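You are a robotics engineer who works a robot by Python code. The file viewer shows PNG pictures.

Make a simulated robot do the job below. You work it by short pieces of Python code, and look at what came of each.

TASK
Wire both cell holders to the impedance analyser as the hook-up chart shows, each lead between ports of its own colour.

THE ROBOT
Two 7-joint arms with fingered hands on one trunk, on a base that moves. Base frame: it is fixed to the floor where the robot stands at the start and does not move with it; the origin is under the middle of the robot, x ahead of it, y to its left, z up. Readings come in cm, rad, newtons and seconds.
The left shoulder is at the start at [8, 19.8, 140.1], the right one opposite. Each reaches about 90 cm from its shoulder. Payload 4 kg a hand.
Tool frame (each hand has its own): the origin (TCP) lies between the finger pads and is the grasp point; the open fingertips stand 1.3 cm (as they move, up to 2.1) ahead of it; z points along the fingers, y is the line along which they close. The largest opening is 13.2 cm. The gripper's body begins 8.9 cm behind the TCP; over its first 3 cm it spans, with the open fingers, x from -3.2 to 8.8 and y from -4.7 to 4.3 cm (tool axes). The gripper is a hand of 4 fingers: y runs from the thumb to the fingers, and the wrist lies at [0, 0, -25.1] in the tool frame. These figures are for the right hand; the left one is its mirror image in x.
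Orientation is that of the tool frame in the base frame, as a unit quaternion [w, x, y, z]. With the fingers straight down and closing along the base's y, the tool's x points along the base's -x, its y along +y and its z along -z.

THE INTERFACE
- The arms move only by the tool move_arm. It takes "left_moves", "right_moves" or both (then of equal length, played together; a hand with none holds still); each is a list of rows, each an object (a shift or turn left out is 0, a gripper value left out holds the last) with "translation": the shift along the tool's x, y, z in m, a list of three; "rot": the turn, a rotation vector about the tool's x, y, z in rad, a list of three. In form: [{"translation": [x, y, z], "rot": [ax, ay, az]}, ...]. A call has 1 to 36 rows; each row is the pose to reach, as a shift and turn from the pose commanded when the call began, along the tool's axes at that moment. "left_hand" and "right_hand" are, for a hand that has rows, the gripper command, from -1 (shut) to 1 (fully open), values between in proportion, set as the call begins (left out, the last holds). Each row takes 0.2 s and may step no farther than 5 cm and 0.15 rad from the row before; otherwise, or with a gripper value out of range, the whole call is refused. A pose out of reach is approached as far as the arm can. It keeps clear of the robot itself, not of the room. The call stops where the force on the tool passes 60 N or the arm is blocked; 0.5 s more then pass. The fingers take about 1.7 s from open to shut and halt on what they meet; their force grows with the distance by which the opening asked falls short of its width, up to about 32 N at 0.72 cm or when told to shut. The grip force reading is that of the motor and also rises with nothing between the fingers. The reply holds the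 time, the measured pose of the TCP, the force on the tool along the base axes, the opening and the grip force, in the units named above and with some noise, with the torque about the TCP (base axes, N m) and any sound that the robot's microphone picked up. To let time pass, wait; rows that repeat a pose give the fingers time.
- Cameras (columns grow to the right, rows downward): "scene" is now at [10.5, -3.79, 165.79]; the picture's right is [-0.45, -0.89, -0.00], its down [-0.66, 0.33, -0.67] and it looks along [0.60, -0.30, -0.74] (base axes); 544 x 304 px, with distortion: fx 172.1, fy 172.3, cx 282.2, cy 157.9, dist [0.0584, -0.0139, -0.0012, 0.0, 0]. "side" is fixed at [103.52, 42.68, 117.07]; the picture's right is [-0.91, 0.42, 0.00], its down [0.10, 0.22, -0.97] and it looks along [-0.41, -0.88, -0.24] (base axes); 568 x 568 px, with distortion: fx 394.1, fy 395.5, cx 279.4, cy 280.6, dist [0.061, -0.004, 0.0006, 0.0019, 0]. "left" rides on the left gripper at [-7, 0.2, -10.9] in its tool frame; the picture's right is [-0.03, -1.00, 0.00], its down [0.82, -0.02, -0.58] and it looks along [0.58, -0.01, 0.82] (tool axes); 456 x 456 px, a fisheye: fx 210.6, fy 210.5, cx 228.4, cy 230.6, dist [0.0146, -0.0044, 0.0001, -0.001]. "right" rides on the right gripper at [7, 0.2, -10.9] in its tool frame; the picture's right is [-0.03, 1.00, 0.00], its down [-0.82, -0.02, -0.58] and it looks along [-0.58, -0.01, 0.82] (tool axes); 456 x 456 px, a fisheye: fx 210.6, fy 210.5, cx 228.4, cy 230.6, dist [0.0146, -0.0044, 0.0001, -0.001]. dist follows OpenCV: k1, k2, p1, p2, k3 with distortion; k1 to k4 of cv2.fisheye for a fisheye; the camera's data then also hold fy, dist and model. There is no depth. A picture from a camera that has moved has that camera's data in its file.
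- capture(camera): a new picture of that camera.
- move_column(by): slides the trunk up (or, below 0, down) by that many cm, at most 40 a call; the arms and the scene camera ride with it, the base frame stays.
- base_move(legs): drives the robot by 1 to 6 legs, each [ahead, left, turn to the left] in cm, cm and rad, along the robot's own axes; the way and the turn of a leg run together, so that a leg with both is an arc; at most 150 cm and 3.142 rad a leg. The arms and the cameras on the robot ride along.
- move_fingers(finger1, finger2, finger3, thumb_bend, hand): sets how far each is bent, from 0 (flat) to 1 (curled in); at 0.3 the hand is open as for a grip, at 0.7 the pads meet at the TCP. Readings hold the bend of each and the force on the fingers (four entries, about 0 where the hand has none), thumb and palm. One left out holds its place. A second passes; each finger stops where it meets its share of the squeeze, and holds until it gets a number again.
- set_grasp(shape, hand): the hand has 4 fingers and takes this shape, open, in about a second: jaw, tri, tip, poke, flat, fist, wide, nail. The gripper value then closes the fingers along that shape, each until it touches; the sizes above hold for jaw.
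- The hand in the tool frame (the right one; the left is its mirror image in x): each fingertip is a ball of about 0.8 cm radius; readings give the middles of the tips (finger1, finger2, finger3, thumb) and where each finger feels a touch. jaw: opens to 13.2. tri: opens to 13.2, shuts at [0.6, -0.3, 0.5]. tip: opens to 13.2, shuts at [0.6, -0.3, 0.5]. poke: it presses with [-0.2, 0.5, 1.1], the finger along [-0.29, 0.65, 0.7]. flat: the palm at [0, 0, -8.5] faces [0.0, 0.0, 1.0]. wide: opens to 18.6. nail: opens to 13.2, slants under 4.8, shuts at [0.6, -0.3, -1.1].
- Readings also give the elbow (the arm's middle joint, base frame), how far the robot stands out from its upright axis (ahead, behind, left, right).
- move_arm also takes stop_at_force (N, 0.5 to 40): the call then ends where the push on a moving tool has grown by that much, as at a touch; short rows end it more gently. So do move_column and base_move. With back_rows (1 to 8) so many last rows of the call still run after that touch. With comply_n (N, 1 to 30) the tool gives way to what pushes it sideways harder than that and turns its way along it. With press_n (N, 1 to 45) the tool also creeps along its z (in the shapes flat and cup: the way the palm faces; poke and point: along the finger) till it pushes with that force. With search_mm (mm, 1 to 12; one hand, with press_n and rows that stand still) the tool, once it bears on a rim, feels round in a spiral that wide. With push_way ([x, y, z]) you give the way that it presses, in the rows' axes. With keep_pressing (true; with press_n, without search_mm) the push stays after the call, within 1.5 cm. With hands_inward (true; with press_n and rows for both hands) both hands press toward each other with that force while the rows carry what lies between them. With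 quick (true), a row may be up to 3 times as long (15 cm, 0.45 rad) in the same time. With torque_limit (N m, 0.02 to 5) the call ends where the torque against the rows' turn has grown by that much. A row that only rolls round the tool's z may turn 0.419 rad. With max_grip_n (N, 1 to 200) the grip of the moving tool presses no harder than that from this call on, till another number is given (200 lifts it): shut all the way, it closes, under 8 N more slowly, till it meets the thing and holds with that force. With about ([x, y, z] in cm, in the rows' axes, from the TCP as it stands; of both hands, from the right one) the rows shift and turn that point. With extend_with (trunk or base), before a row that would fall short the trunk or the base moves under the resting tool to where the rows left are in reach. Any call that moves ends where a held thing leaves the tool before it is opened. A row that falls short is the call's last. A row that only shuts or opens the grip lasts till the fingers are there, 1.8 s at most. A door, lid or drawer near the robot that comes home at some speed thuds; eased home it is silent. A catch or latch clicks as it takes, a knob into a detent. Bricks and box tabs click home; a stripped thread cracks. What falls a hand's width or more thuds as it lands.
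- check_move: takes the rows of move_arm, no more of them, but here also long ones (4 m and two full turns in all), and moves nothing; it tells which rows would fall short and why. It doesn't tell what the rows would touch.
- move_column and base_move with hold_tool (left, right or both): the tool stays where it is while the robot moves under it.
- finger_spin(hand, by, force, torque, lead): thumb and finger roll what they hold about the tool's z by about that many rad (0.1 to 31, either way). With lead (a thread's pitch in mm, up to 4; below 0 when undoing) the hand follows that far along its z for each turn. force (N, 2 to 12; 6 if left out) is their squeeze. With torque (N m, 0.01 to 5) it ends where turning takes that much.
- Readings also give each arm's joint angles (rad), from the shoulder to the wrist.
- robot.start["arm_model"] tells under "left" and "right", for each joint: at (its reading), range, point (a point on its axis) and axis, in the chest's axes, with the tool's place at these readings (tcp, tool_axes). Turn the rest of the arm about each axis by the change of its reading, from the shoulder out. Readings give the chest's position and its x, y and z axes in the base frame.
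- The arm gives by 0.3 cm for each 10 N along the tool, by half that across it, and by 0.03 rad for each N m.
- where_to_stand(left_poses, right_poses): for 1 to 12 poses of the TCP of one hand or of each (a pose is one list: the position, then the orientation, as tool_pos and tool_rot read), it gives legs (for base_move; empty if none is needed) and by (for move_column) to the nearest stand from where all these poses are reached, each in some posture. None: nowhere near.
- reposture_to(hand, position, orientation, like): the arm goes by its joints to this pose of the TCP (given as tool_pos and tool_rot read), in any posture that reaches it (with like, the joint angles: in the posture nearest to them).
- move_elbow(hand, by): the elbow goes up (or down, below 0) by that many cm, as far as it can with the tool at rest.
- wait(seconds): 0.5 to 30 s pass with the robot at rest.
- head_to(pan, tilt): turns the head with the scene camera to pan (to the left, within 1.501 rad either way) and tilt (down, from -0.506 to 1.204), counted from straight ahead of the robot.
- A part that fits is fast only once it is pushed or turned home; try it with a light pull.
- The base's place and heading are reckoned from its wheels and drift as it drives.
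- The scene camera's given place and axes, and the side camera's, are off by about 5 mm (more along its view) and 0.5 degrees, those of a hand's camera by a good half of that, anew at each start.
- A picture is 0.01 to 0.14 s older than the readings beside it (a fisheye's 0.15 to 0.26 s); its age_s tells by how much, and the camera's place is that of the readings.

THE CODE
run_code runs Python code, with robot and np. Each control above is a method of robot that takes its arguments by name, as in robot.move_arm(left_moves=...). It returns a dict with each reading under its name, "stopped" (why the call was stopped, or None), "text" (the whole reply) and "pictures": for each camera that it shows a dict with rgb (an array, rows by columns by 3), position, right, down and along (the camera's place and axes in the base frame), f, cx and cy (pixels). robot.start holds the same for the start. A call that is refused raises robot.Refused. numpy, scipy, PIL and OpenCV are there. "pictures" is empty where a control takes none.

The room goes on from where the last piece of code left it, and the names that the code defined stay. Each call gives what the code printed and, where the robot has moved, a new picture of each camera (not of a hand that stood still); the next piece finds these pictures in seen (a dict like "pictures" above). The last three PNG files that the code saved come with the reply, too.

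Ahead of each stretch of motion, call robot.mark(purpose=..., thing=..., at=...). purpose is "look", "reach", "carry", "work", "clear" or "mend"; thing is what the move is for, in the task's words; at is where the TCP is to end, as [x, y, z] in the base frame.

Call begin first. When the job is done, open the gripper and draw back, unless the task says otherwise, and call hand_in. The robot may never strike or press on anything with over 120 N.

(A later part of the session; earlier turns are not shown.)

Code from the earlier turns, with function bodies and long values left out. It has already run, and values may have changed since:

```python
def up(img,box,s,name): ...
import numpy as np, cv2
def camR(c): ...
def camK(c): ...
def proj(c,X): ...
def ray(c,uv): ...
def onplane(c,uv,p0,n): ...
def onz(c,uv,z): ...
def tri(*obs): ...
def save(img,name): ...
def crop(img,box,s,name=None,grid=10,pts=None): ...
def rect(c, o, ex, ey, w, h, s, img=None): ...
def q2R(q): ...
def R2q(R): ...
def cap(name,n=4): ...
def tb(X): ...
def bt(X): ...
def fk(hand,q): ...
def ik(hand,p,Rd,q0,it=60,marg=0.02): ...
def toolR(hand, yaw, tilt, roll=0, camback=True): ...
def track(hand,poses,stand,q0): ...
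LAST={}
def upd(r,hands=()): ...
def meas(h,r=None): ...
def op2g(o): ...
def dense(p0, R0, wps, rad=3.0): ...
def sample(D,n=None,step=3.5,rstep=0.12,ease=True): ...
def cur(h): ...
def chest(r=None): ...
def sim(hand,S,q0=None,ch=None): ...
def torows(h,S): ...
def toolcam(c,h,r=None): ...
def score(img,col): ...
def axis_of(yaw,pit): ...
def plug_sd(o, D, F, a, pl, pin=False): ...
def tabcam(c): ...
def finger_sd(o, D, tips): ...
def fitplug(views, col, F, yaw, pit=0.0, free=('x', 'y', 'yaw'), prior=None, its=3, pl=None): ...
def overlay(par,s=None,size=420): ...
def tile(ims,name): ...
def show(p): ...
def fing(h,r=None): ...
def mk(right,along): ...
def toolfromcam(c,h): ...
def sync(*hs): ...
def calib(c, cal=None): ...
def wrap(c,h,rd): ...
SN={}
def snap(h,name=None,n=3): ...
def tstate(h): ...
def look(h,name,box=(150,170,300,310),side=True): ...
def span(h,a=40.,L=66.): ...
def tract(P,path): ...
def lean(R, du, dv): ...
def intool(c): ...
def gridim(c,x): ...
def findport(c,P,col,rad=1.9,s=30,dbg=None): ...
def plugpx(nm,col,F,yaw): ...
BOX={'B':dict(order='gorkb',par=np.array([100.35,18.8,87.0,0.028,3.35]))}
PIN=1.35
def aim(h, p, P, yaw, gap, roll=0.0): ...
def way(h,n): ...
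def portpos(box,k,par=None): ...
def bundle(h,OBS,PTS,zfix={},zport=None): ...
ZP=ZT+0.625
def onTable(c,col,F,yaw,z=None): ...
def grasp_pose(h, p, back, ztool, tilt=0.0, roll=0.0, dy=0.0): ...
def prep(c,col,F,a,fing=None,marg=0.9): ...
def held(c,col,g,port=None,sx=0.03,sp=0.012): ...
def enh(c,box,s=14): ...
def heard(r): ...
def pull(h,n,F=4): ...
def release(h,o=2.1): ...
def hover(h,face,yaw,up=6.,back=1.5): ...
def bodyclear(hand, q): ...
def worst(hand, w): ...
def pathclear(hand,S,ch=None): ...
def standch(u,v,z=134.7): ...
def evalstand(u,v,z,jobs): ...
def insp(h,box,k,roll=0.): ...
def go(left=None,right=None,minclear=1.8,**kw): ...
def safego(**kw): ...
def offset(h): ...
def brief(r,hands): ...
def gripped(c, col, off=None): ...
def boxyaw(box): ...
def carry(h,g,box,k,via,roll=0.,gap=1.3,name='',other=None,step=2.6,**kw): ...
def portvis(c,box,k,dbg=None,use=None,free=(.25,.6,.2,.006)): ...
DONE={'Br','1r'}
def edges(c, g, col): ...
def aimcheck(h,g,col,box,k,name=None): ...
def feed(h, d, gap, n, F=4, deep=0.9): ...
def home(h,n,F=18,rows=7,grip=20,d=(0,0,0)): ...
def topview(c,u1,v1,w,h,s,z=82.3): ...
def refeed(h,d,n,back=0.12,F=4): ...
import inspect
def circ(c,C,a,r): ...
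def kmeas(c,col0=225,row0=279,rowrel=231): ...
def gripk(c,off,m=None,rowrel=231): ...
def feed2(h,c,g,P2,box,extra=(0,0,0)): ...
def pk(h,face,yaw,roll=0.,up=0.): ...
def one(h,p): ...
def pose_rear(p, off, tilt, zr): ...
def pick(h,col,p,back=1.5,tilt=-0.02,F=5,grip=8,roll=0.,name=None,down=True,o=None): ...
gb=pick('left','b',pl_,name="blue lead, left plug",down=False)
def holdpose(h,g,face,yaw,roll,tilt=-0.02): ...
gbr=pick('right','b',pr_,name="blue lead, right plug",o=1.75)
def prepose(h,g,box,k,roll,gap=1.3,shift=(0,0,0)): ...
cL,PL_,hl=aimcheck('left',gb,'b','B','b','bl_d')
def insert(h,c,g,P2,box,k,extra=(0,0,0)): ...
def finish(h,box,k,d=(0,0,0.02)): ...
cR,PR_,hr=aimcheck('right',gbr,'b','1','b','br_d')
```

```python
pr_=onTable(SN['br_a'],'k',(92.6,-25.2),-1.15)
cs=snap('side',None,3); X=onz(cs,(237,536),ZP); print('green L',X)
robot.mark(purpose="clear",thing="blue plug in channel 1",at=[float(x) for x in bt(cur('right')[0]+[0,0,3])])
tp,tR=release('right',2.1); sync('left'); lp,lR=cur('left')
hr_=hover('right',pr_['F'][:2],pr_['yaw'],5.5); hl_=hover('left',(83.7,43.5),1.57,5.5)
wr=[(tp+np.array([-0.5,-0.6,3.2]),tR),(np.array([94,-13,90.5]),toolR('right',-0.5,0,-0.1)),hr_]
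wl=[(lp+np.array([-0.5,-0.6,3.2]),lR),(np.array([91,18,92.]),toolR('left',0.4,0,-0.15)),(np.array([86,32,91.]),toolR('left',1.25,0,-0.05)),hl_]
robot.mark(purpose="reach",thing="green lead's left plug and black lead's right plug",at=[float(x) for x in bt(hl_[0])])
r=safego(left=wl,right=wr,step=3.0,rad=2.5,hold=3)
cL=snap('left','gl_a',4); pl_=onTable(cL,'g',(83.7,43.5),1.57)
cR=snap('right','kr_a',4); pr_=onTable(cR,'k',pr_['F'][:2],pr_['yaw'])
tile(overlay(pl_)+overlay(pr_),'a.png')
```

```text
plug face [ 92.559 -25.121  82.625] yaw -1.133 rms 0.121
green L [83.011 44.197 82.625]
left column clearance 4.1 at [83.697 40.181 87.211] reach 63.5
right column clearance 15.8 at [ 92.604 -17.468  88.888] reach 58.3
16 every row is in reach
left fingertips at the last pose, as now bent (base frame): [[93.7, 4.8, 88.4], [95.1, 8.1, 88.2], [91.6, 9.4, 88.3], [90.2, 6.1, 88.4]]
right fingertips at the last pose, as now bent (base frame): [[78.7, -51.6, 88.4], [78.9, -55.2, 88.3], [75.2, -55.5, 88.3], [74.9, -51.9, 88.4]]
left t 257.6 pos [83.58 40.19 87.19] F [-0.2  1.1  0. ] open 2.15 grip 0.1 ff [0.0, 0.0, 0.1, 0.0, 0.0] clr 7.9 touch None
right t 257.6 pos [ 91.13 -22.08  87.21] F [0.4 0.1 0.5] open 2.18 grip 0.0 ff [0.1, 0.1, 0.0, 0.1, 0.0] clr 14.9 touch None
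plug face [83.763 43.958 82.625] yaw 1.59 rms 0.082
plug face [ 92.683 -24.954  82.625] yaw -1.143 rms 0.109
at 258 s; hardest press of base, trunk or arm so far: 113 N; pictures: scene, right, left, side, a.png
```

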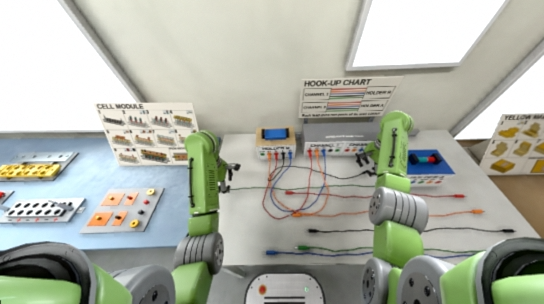

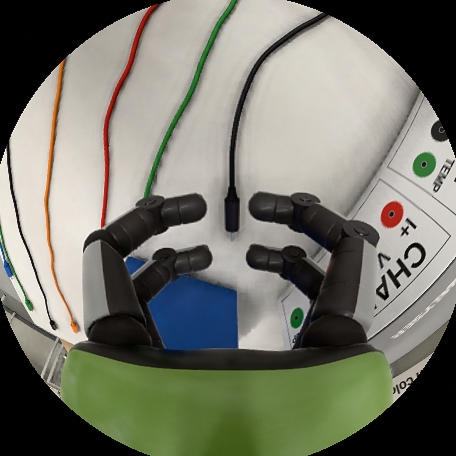

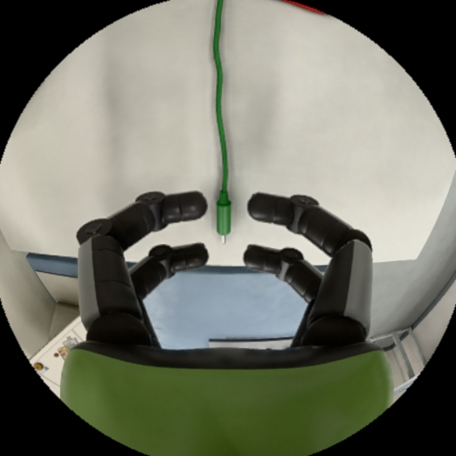

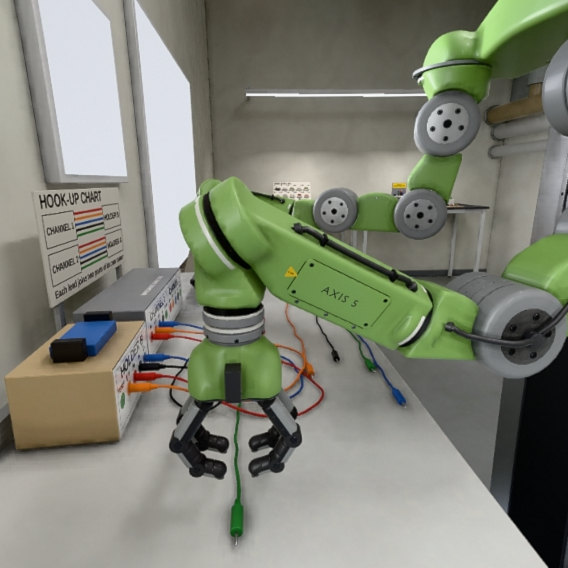

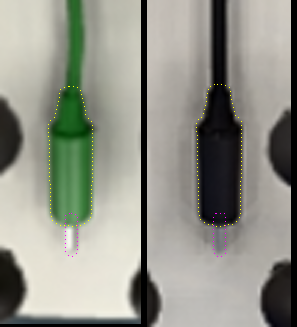

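```python
print('elbows',tb(LAST['left_elbow']),tb(LAST['right_elbow']))
gkr=pick('right','k',pr_,name="black lead, right plug")
```

```text
elbows [ 55.028  37.054 101.15 ] [ 62.398 -11.571 110.58 ]
right t 259.9 pos [ 91.4  -21.86  81.69] F [-0.9  0.5  4.5] open 2.17 grip 0.1 ff [0.2, 1.7, 2.3, 0.0, 0.9] clr 15.1 touch [None, [-2.05, 1.78, -0.29], [-1.98, -1.52, -0.25], [1.77, -1.9, -0.28]]
right t 261.6 pos [ 91.41 -21.87  81.66] F [-0.4  1.8  4.3] open 0.5 grip 7.9 ff [2.0, 4.4, 4.4, 0.1, 1.7] clr 15.1 touch [[1.84, 0.7, -0.35], [-1.79, 0.6, -0.95], [-1.9, -0.68, -0.98], [1.75, -0.82, -0.32]]
offset 0.48 tips [[1.82, 0.72, -1.09], [-1.81, 1.15, -1.2], [-1.81, -1.32, -1.21], [1.73, -0.83, -1.05]] tool [ 91.329 -21.937  81.716]
(np.float64(277.62212041884845), np.float64(270.62212041884845), np.float64(227.57346780307728), np.float64(18.082471284640718), np.float64(228.2930796989551), np.float64(12.700670438919644))
gripped face [-3.279 -0.09  -0.837] axis [-0.999 -0.041 -0.012]
at 262 s; hardest press of base, trunk or arm so far: 113 N; pictures: scene, right, side, a.png
```

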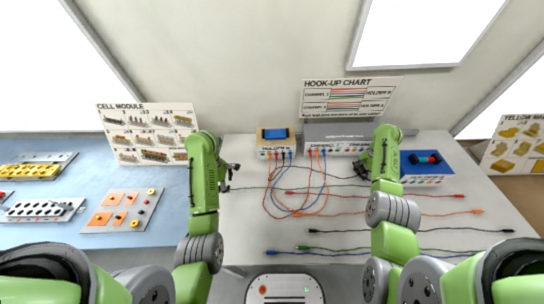

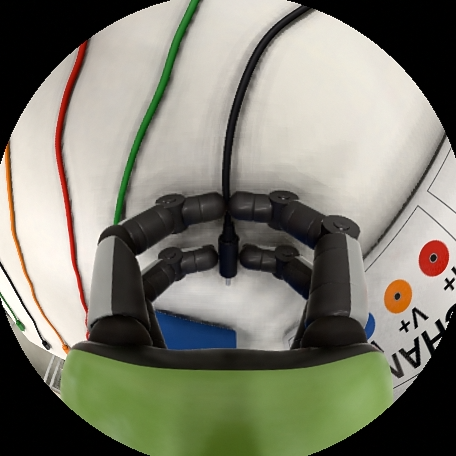

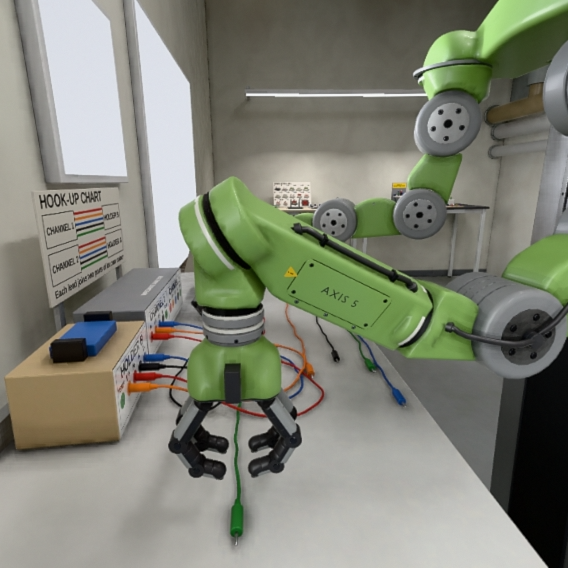

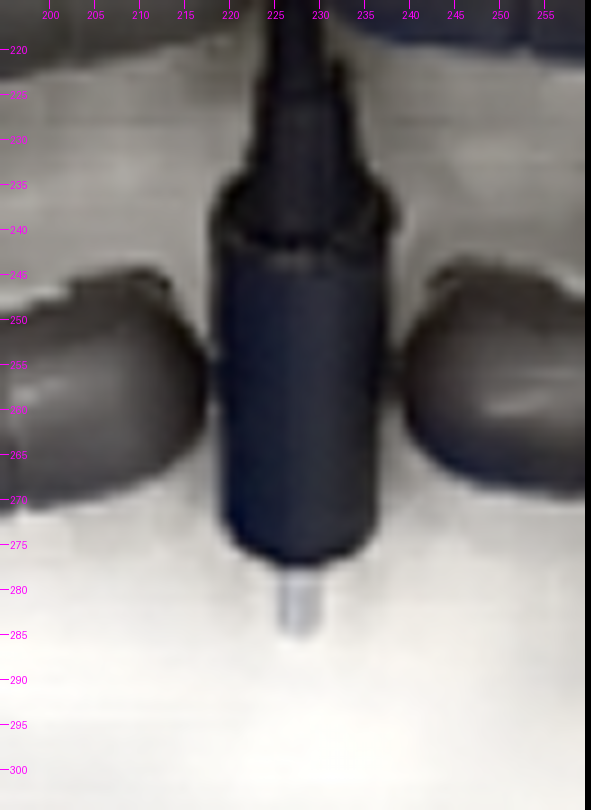

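```python
r=robot.wait(seconds=0.5); upd(r); print(LAST['right_finger forces'],LAST['right_touch'],LAST['right_fingertips'],LAST['right_mean force'],offset('right'))
c=snap('right','gk2',5); m=kmeas(c,227,278); print(m); gkr=gripk(c,offset('right'),m); print(c['tool'][0])
tile([enh(c,(195,215,260,305),9)],'a.png')
```

```text
[1.7, 5.9, 5.8, 0.0, 1.4, 0.0] [[1.86, 0.75, -0.3], [-1.84, 0.6, -1.11], [-1.81, -0.73, -1.0], [1.77, -0.85, -0.24]] [[1.82, 0.72, -1.09], [-1.81, 1.15, -1.2], [-1.8, -1.19, -1.14], [1.73, -0.83, -1.05]] [0.91, 0.25, 3.75] 0.23
(np.float64(279.1747540419508), np.float64(272.1747540419508), np.float64(227.9503934819461), np.float64(18.111493153376728), np.float64(227.84436996494833), np.float64(12.723880727871773))
gripped face [-3.32  -0.065 -0.939] axis [-1.    -0.025 -0.011]
[ 91.309 -21.937  81.714]
at 262 s; hardest press of base, trunk or arm so far: 113 N; pictures: scene, side, a.png
```

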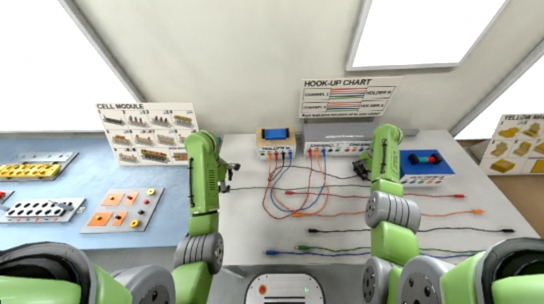

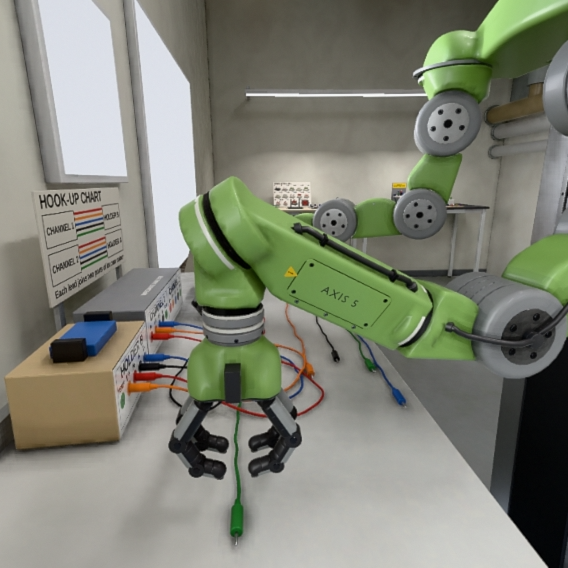

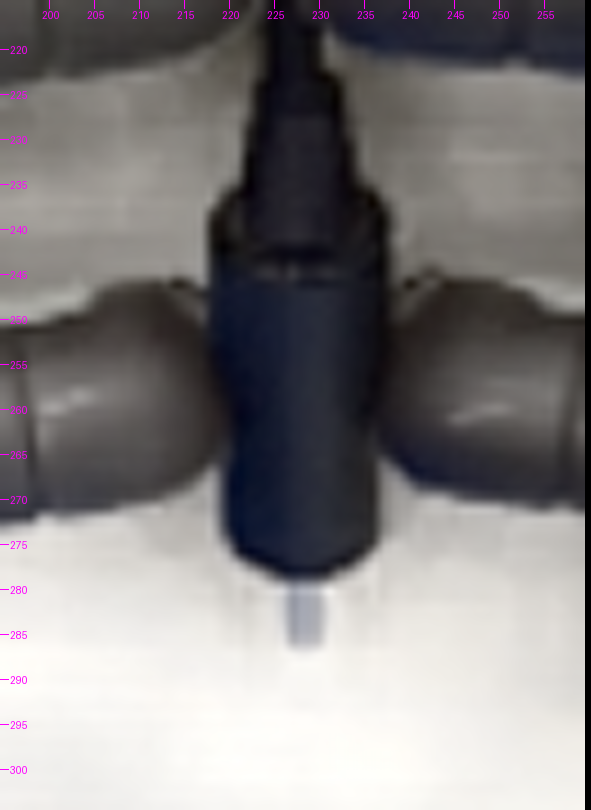

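```python
src=inspect.getsource(pick).replace("[1:3])<3:","[1:3])<5:").replace("hold=6,","hold=7,").replace("kmeas(c)","kmeas(c,225 if h=='left' else 227)")
exec(src)
BOX['1']['par'][1]+=0.35; BOX['B']['par'][1]+=0.2
def towp(h,g,box,k,via,roll=0.,gap=1.3,lift=3.0):
    tp,tR=cur(h); P=portpos(box,k); yaw=boxyaw(box); n=axis_of(yaw,0)
    tgt=aim(h,g,P,yaw,gap,roll)
    return ([(tp+[0,0,lift],tR)] if lift else [])+via+[(tgt[0]-n*2.0+[0,0,1.3],tgt[1]),(tgt[0]+[0,0,0.35],tgt[1])]
def kcheck(h,g,box,k,name=None):
    c=snap(h,name,5); P2=portvis(c,box,k,[]); tp,tR=c['tool']; t0=tp+tR@(g['Ft']+PIN*g['at'])
    print('port',P2,'tip-port',t0-P2,'px tip',proj(c,t0),'hole',proj(c,P2),'nominal',portpos(box,k))
    tile([enh(g['c'],(205,228,250,305),9),enh(c,(205,228,250,305),9)],'a.png'); return c,P2
sync('right')
wr=towp('right',gkr,'1','k',[(np.array([91.5,-15,88.5]),toolR('right',-0.55,0,-0.15))],-0.25)
robot.mark(purpose="carry",thing="black lead to channel 1's black port",at=[float(x) for x in bt(wr[-1][0])])
r=safego(right=wr,step=2.6,rad=2.5,hold=3); print(offset('right'))
cR,PR_=kcheck('right',gkr,'1','k')
```

```text
right column clearance 13.9 at [ 91.605 -14.904  88.335] reach 56.1
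13 every row is in reach
right fingertips at the last pose, as now bent (base frame): [[85.3, -41.2, 87.3], [88.9, -41.9, 87.5], [88.1, -44.1, 86.9], [84.8, -42.5, 86.9]]
right t 265.4 pos [96.14 -7.68 86.25] F [-1.  -0.2  0.1] open 0.39 grip 8.0 ff [0.0, 5.7, 5.8, 0.0, 0.0] clr 17.3 touch [None, [-1.84, 0.64, -1.12], [-1.89, -0.7, -1.0], None]
0.22
ports seen [('k', 0.94, 1.094), ('g', 1.0, 1.079)] shift [ 0.181 -0.019  0.011  0.001] chi2 0.6
port [102.344  -7.981  86.743] tip-port [-1.401  0.059  0.278] px tip [227.987 285.29 ] hole [226.348 294.475] nominal [102.161  -7.962  86.732]
at 266 s; hardest press of base, trunk or arm so far: 113 N; pictures: scene, right, side, a.png
```

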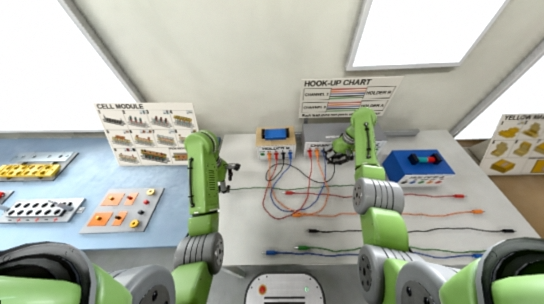

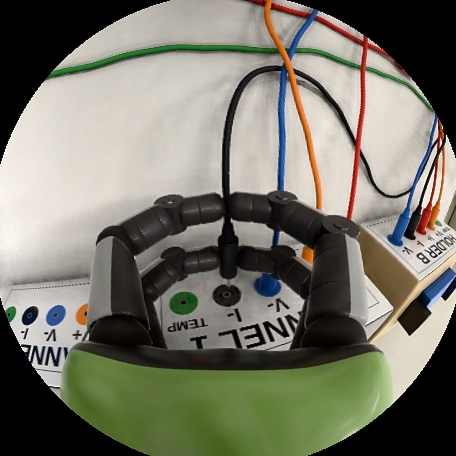

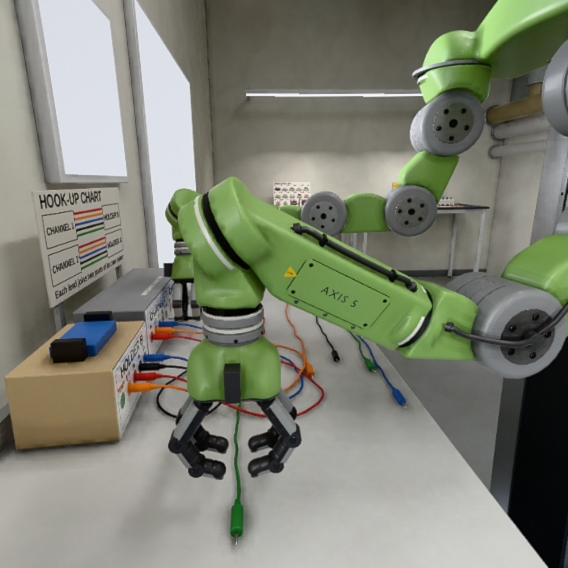

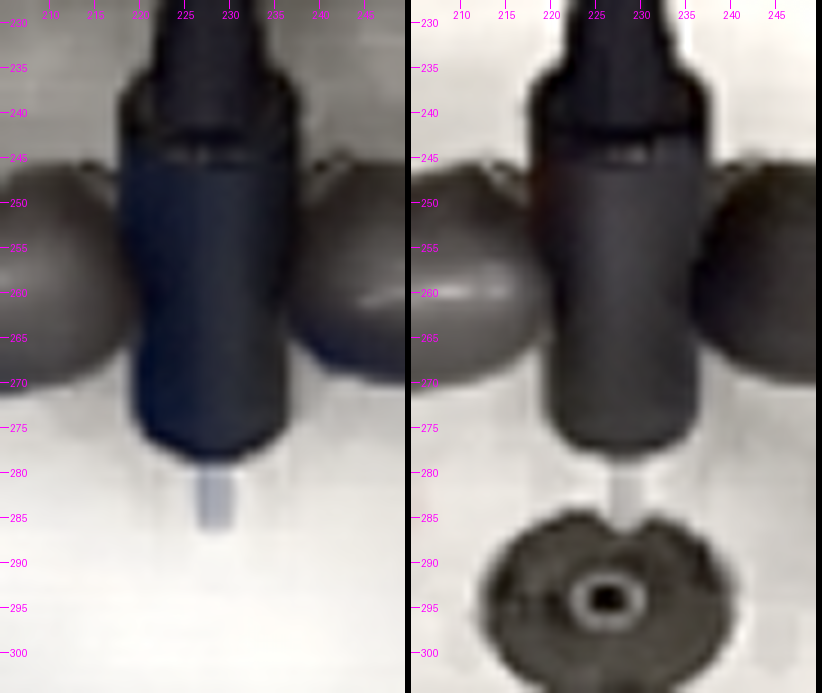

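```python
ok=insert('right',cR,gkr,PR_,'1','k',(0,-0.03,0.0))
```

```text
d [ 0.    -0.093 -0.128] gap 1.2510586462145818
right t 268.5 pos [98.04 -7.63 85.95] F [ 2.9 -0.7  0.3] open 0.37 grip 8.0 ff [0.0, 5.9, 5.9, 0.0, 0.0] clr 19.0 touch [None, [-1.74, 0.51, -1.18], [-1.87, -0.83, -1.08], None]
STOPPED stopped in row 6 (right hand): the force on the tool changed by as much as was asked; the 
went [ 1.677 -0.059 -0.213] past the expected touch 0.43
past 0.42 F [2.4, -1.7, 0.3]
NOT IN
at 268 s; hardest press of base, trunk or arm so far: 113 N; pictures: scene, right, side, b.png
```

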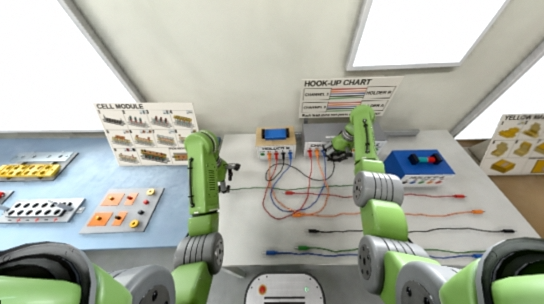

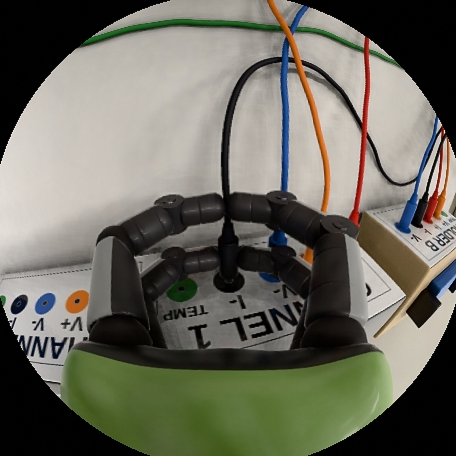

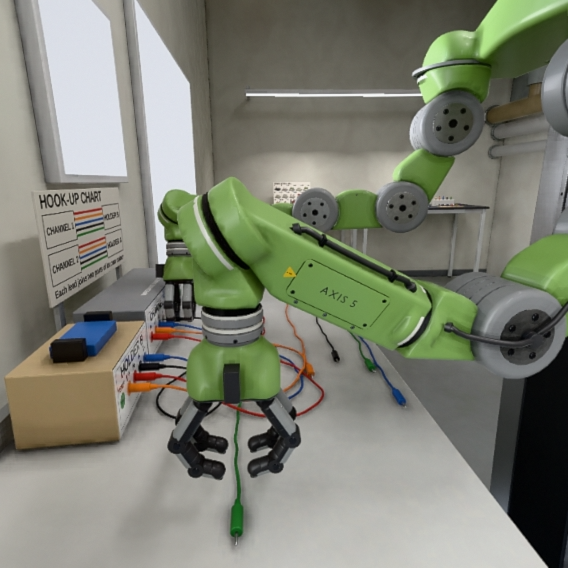

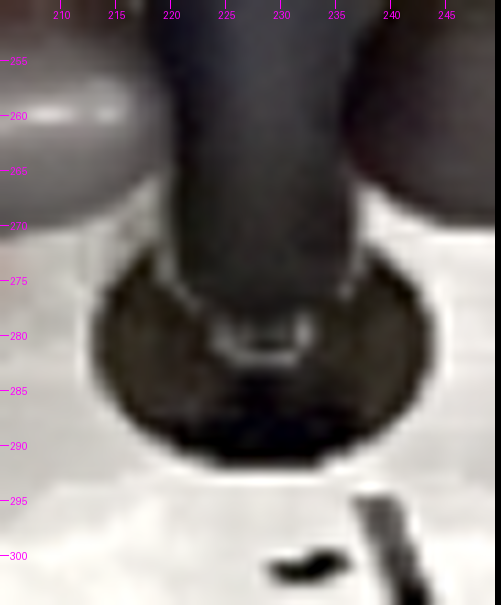

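```python
ok=finish('right','1','k')
```

```text
right t 270.4 pos [98.96 -7.68 85.87] F [-17.6  -0.4   5.4] open 0.13 grip 19.9 ff [0.0, 21.6, 16.8, 0.0, 0.1] clr 20.3 touch [None, [-1.81, 0.58, -1.13], [-1.79, -0.7, -1.24], None]
  > heard: snap
pressed in 0.94 [ 0.937  0.021 -0.122] ['heard: snap']
right t 271.7 pos [98.7  -7.71 85.92] F [ 7.5 -0.3 -0.8] open 0.11 grip 20.3 ff [0.1, 16.9, 17.8, 0.0, 0.1] clr 19.5 touch [None, [-1.82, 0.58, -1.19], [-1.83, -0.77, -1.11], None]
pull moved -0.17 []
OK
at 272 s; hardest press of base, trunk or arm so far: 113 N; pictures: scene, right, side, c.png
```

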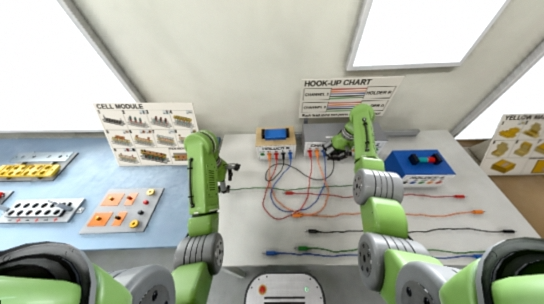

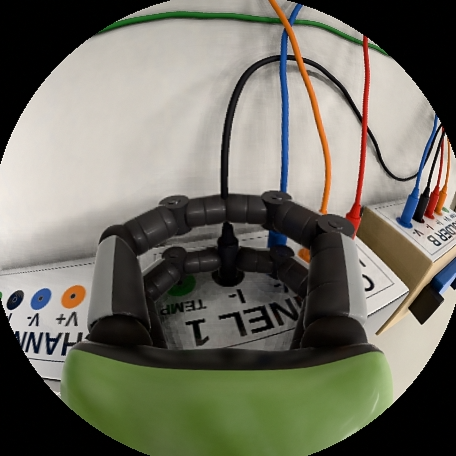

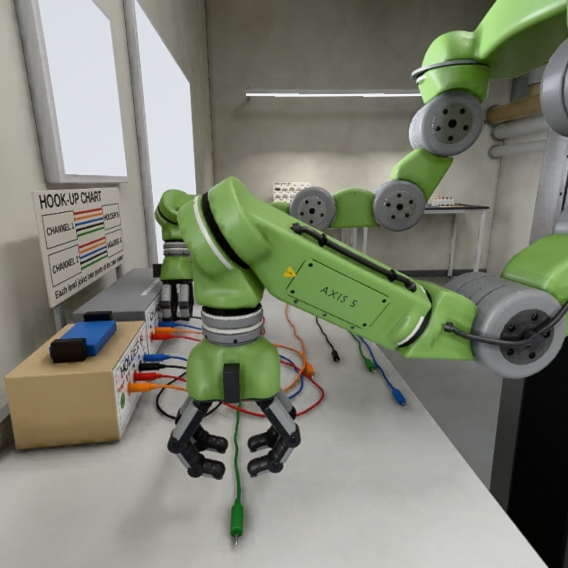

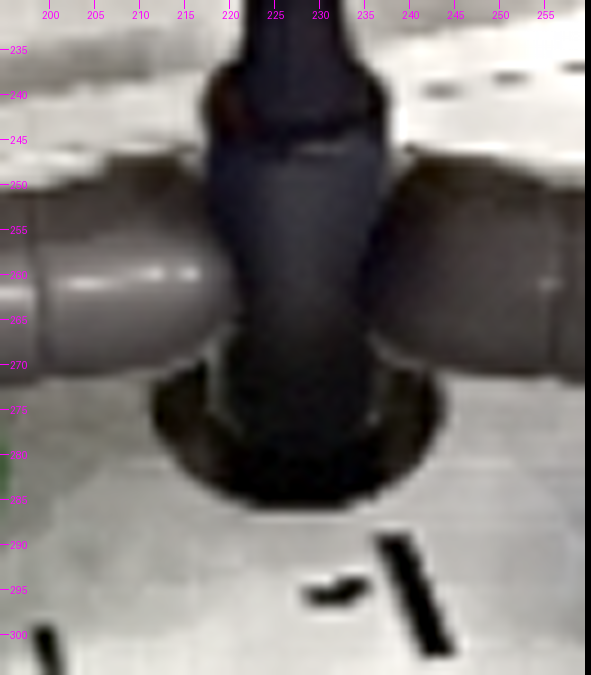

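```python
robot.mark(purpose="clear",thing="black plug in channel 1",at=[float(x) for x in bt(cur('right')[0]+[0,0,3])])
tp,tR=release('right',2.1)
hr_=hover('right',(84.6,-30.0),-1.57,5.5)
wr=[(tp+np.array([-0.5,-0.6,3.2]),tR),(np.array([91,-15,90.5]),toolR('right',-0.7,0,-0.1)),(np.array([86,-22.5,89]),toolR('right',-1.4,0,0)),hr_]
robot.mark(purpose="reach",thing="green lead, right plug",at=[float(x) for x in bt(hr_[0])])
r=safego(right=wr,step=3.0,rad=2.5,hold=3)
cR=snap('right','gr_a',4); pr_=onTable(cR,'g',(84.6,-30.0),-1.57)
cL=snap('left','gl_a',4); pl_=onTable(cL,'g',pl_['F'][:2],1.57)
tile(overlay(pl_)+overlay(pr_),'a.png'); tile([topview(cR,92,-16,24,18,36,82.5)],'b.png')
```

```text
right column clearance 10.5 at [ 86.498 -21.759  89.146] reach 58.4
16 every row is in reach
right fingertips at the last pose, as now bent (base frame): [[71.5, -54.6, 88.3], [70.2, -58.0, 88.3], [66.6, -56.6, 88.3], [67.9, -53.2, 88.4]]
right t 277.6 pos [ 84.56 -26.61  87.25] F [0.6 0.4 0.6] open 2.1 grip 0.1 ff [0.0, 0.0, 0.0, 0.0, 0.0] clr 10.7 touch None
plug face [ 84.81  -29.758  82.625] yaw -1.557 rms 0.095
plug face [83.728 43.923 82.625] yaw 1.59 rms 0.082
at 278 s; hardest press of base, trunk or arm so far: 113 N; pictures: scene, right, side, a.png, b.png
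```

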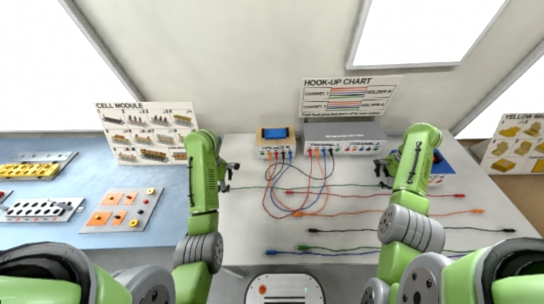

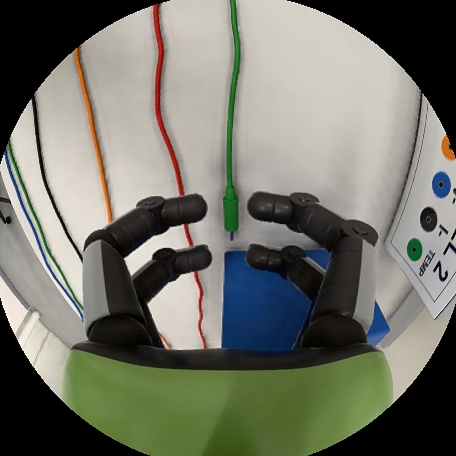

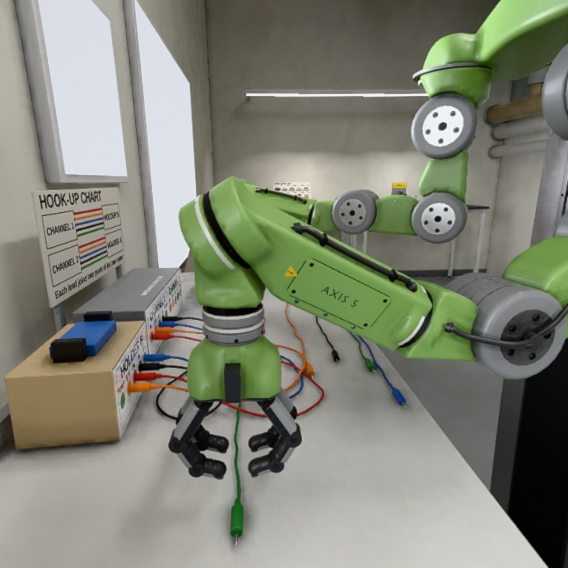

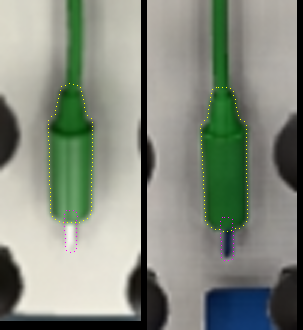

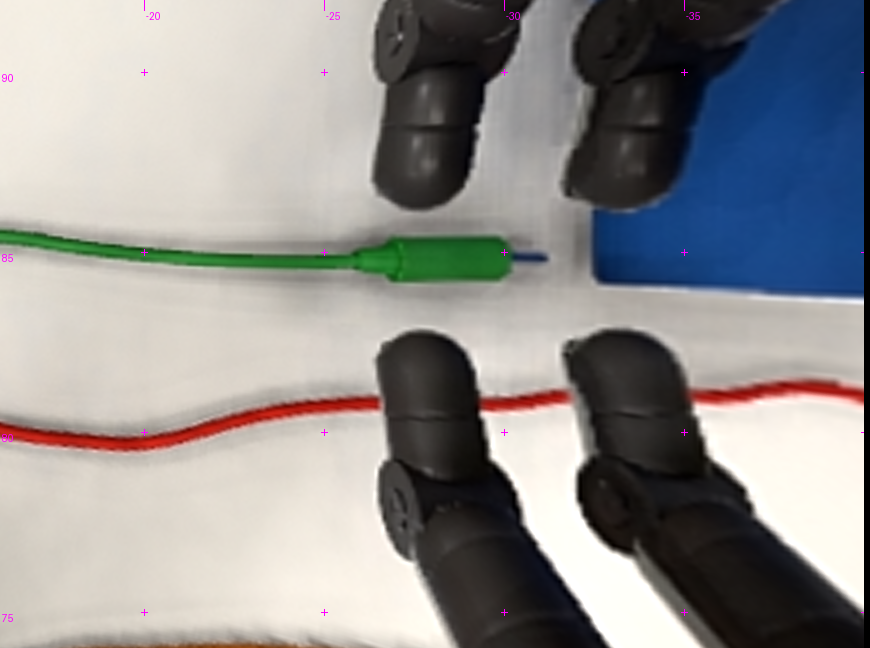

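```python
ggl=pick('left','g',pl_,name="green lead, left plug"); print('elbow',tb(LAST['left_elbow']))
A_=overlay(ggl)
ggr=pick('right','g',pr_,name="green lead, right plug")
c=snap('left',None,4); print(offset('left')); ggl=gripped(c,'g',float(offset('left')))
tile(overlay(ggl)+overlay(ggr),'b.png')
```

```text
left t 280.4 pos [83.99 40.78 81.68] F [-2.   1.9  6.6] open 2.07 grip 0.0 ff [0.0, 2.1, 4.5, 0.1, 0.7] clr 8.7 touch [None, [2.14, 1.45, -0.32], [2.15, -1.66, -0.26], [-1.73, -1.8, -0.24]]
left t 282.3 pos [83.95 40.73 81.64] F [0.2 0.6 4.6] open 0.35 grip 8.3 ff [1.9, 6.4, 6.4, 0.1, 0.4] clr 8.7 touch [[-1.81, 0.6, -0.32], [1.78, 0.64, -1.08], [1.85, -0.71, -1.02], [-1.77, -0.84, -0.35]]
offset 0.34 tips [[-1.81, 0.61, -1.13], [1.86, 1.18, -1.17], [1.82, -1.16, -1.27], [-1.84, -0.78, -1.18]] tool [84.001 40.714 81.593]
gripped face [ 3.418 -0.133 -0.947] axis [ 0.999 -0.04  -0.021] rms 0.156
elbow [54.303 36.932 99.14 ]
right t 284.6 pos [ 84.88 -26.36  81.65] F [-1.5 -1.9  5.3] open 2.12 grip 0.1 ff [0.6, 1.9, 2.5, 0.1, 0.4] clr 10.8 touch [[1.54, 1.47, -0.35], [-2.06, 1.48, -0.4], [-2.03, -1.57, -0.47], [1.85, -1.75, -0.26]]
right t 286.4 pos [ 84.86 -26.35  81.64] F [-0.4 -0.5  4.1] open 0.35 grip 8.4 ff [1.3, 6.1, 7.0, 0.1, 1.6] clr 10.8 touch [[1.85, 0.66, -0.25], [-1.87, 0.62, -1.18], [-1.8, -0.81, -1.05], [1.78, -0.92, -0.26]]
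offset 0.15 tips [[1.74, 0.61, -1.08], [-1.7, 1.21, -1.23], [-1.79, -1.3, -1.15], [1.84, -0.9, -1.09]] tool [ 84.953 -26.19   81.725]
gripped face [-3.574 -0.023 -1.026] axis [-1.     0.011 -0.023] rms 0.106
0.31
gripped face [ 3.407 -0.134 -0.963] axis [ 0.999 -0.042 -0.022] rms 0.16
at 286 s; hardest press of base, trunk or arm so far: 113 N; pictures: scene, right, left, side, a.png, b.png
```

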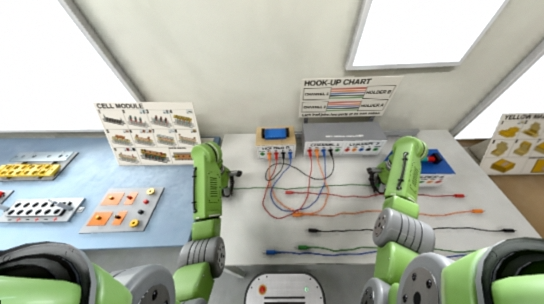

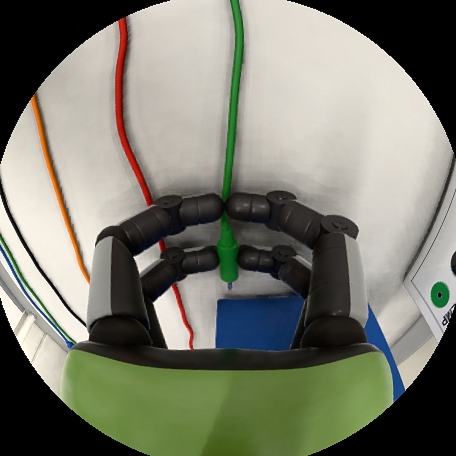

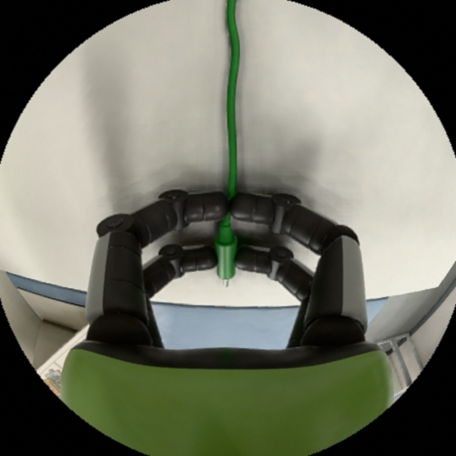

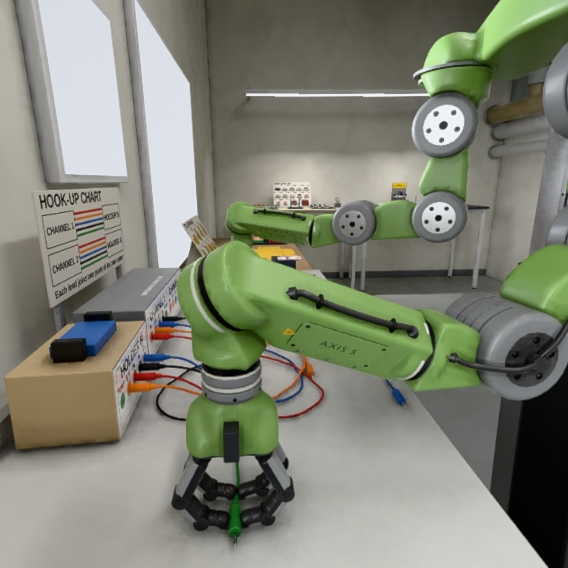

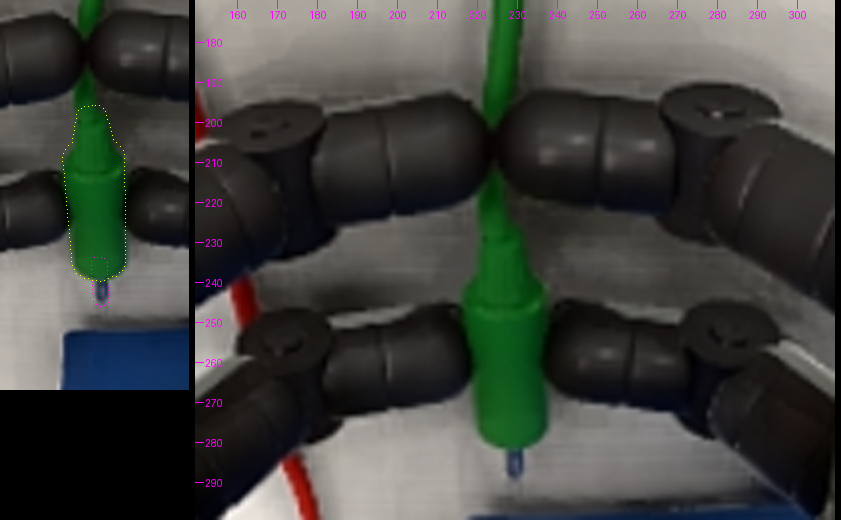

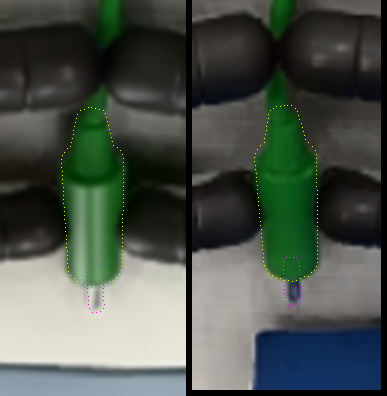

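```python
sync('left','right'); lp,lR=cur('left'); rp,rR=cur('right')
wl=towp('left',ggl,'B','g',[(lp+[0.2,-0.8,3.0],lR),(np.array([88,32,88.5]),toolR('left',0.8,0,0.12))],0.25,lift=0)
wr=towp('right',ggr,'1','g',[(rp+[0.2,0.8,3.0],rR),(np.array([89,-18,88.]),toolR('right',-0.8,0,-0.12))],-0.25,lift=0)
robot.mark(purpose="carry",thing="green lead to Holder B's and channel 1's green ports",at=[float(x) for x in bt(wl[-1][0])])
r=safego(left=wl,right=wr,step=2.6,rad=2.5,hold=3); print(offset('left'),offset('right'))
cL,PL_,hl=aimcheck('left',ggl,'g','B','g')
cR,PR_,hr=aimcheck('right',ggr,'g','1','g')
tile([enh(ggl['c'],(205,228,250,305),9),enh(cL,(205,228,250,305),9)]+overlay(hl),'b.png')
```

```text
left column clearance 4.4 at [85.089 38.056 85.518] reach 53.5
right column clearance 10.5 at [ 88.361 -19.227  87.456] reach 56.8
17 every row is in reach
left fingertips at the last pose, as now bent (base frame): [[95.1, -10.3, 87.2], [98.3, -12.1, 87.4], [99.1, -9.9, 86.8], [95.6, -9.0, 86.9]]
right fingertips at the last pose, as now bent (base frame): [[83.7, -44.2, 87.2], [87.2, -45.0, 87.4], [86.3, -47.3, 86.8], [83.1, -45.6, 86.8]]
left t 291.0 pos [94.12 25.13 85.92] F [0.2 0.2 0.1] open 0.34 grip 7.9 ff [0.0, 6.1, 5.7, 0.0, 0.0] clr 14.1 touch [None, [1.79, 0.55, -1.07], [1.84, -0.69, -1.13], None]
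right t 291.0 pos [ 95.78 -10.99  86.14] F [ 0.7  0.1 -0.8] open 0.27 grip 7.7 ff [0.1, 5.7, 6.1, 0.1, 0.1] clr 17.8 touch [None, [-2.0, 0.59, -1.05], [-1.83, -0.77, -1.06], None]
0.24 0.27
ports seen [('g', 1.0, 1.082)] shift [ 0.053 -0.101  0.048 -0.   ] chi2 0.1
held face [ 3.431 -0.111 -0.885] axis [ 0.999 -0.036  0.005] rms 0.134 tip [98.906 25.473 86.685]
port [100.328  25.673  86.77 ] tip-port (as gripped) [-1.445 -0.14   0.017] (refit) [-1.422 -0.2   -0.085] px: gripped [226.601 285.556] refit [226.159 284.578] hole [228.018 297.818]
ports seen [('g', 1.0, 1.089)] shift [-0.006 -0.036 -0.006 -0.   ] chi2 0.0
held face [-3.598 -0.007 -0.946] axis [-1.     0.017  0.009] rms 0.14 tip [100.678 -11.26   86.748]
port [102.164 -11.388  86.726] tip-port (as gripped) [-1.507  0.075  0.135] (refit) [-1.486  0.128  0.021] px: gripped [229.33  288.566] refit [229.658 287.475] hole [228.592 299.869]
at 291 s; hardest press of base, trunk or arm so far: 113 N; pictures: scene, right, left, side, a.png, b.png
```

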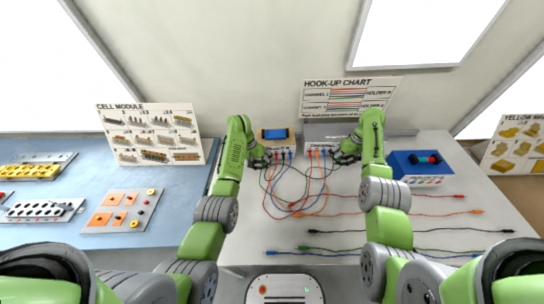

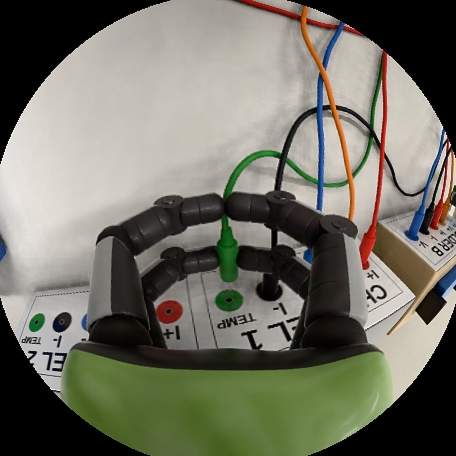

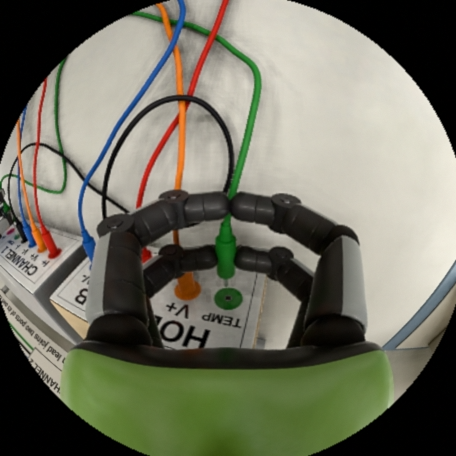

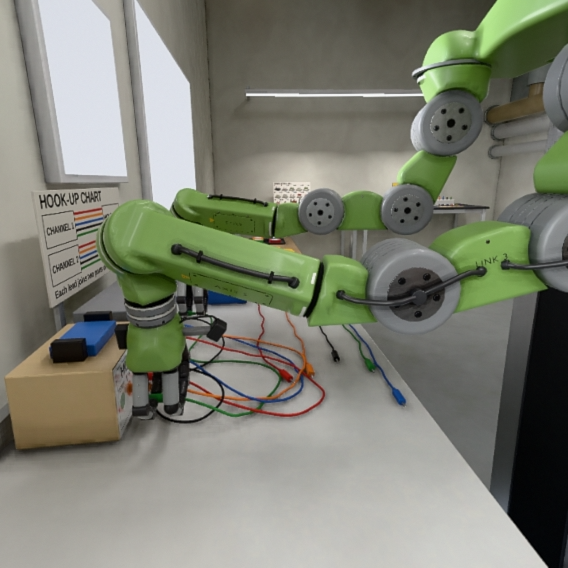

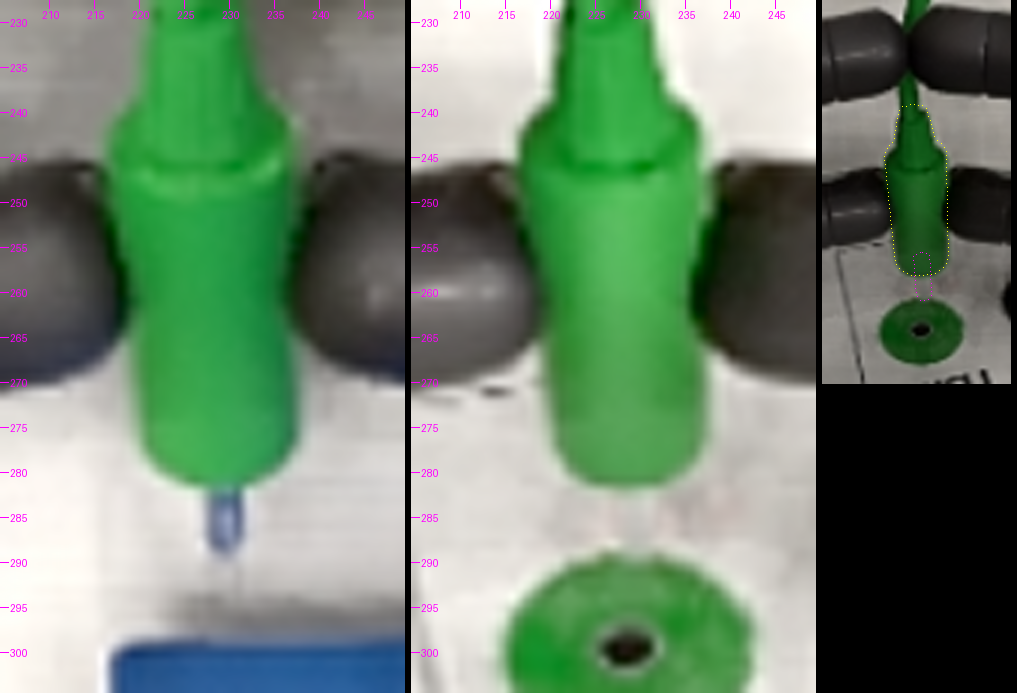

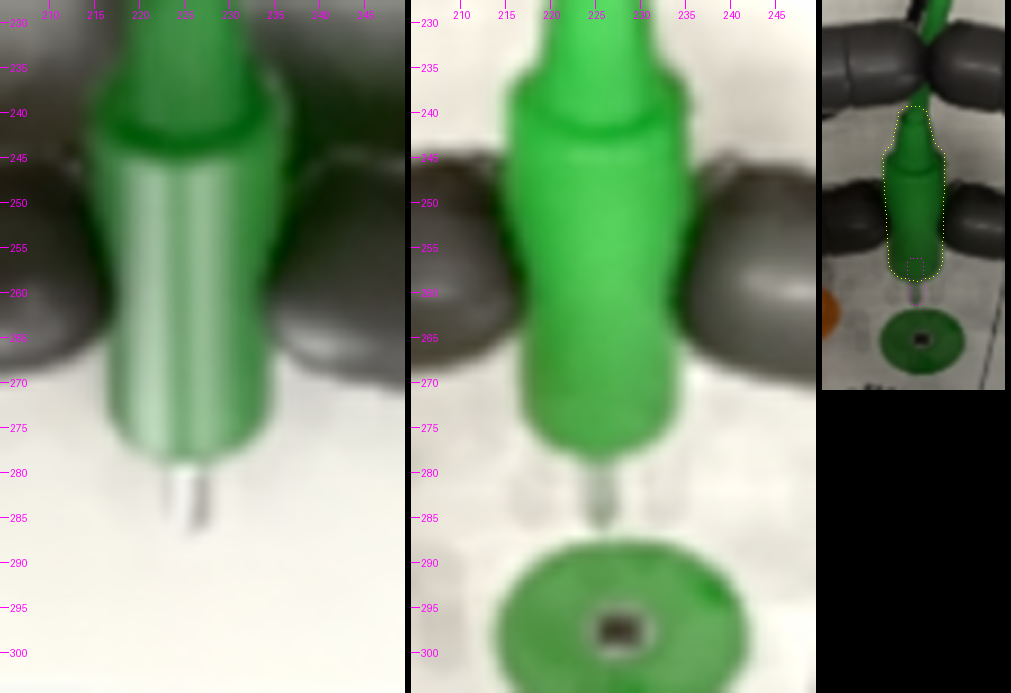

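```python
exec(inspect.getsource(insert).replace("past<0.42","past<0.39"))
ok=insert('left',cL,ggl,PL_,'B','g',(0,0.04,0.0))
if ok:
    robot.mark(purpose="clear",thing="green plug in Holder B",at=[float(x) for x in bt(cur('left')[0])])
    release('left',2.1)
    cR,PR_,hr=aimcheck('right',ggr,'g','1','g')
    ok=insert('right',cR,ggr,PR_,'1','g',(0,-0.04,0.0))
```

```text
d [-0.003  0.125  0.133] gap 1.299524895784926
left t 293.9 pos [95.6  25.59 86.08] F [-0.7  0.5  0. ] open 0.31 grip 8.1 ff [0.0, 6.2, 5.2, 0.1, 0.0] clr 15.3 touch [None, [1.8, 0.53, -1.15], [1.82, -0.56, -1.02], None]
STOPPED stopped in row 5 (left hand): the force on the tool changed by as much as was asked; the c
went [1.33  0.505 0.166] past the expected touch 0.05
past 0.05 F [-0.5, 0.7, 0.0]
NOT IN
at 294 s; hardest press of base, trunk or arm so far: 113 N; pictures: scene, left, side, b.png
```

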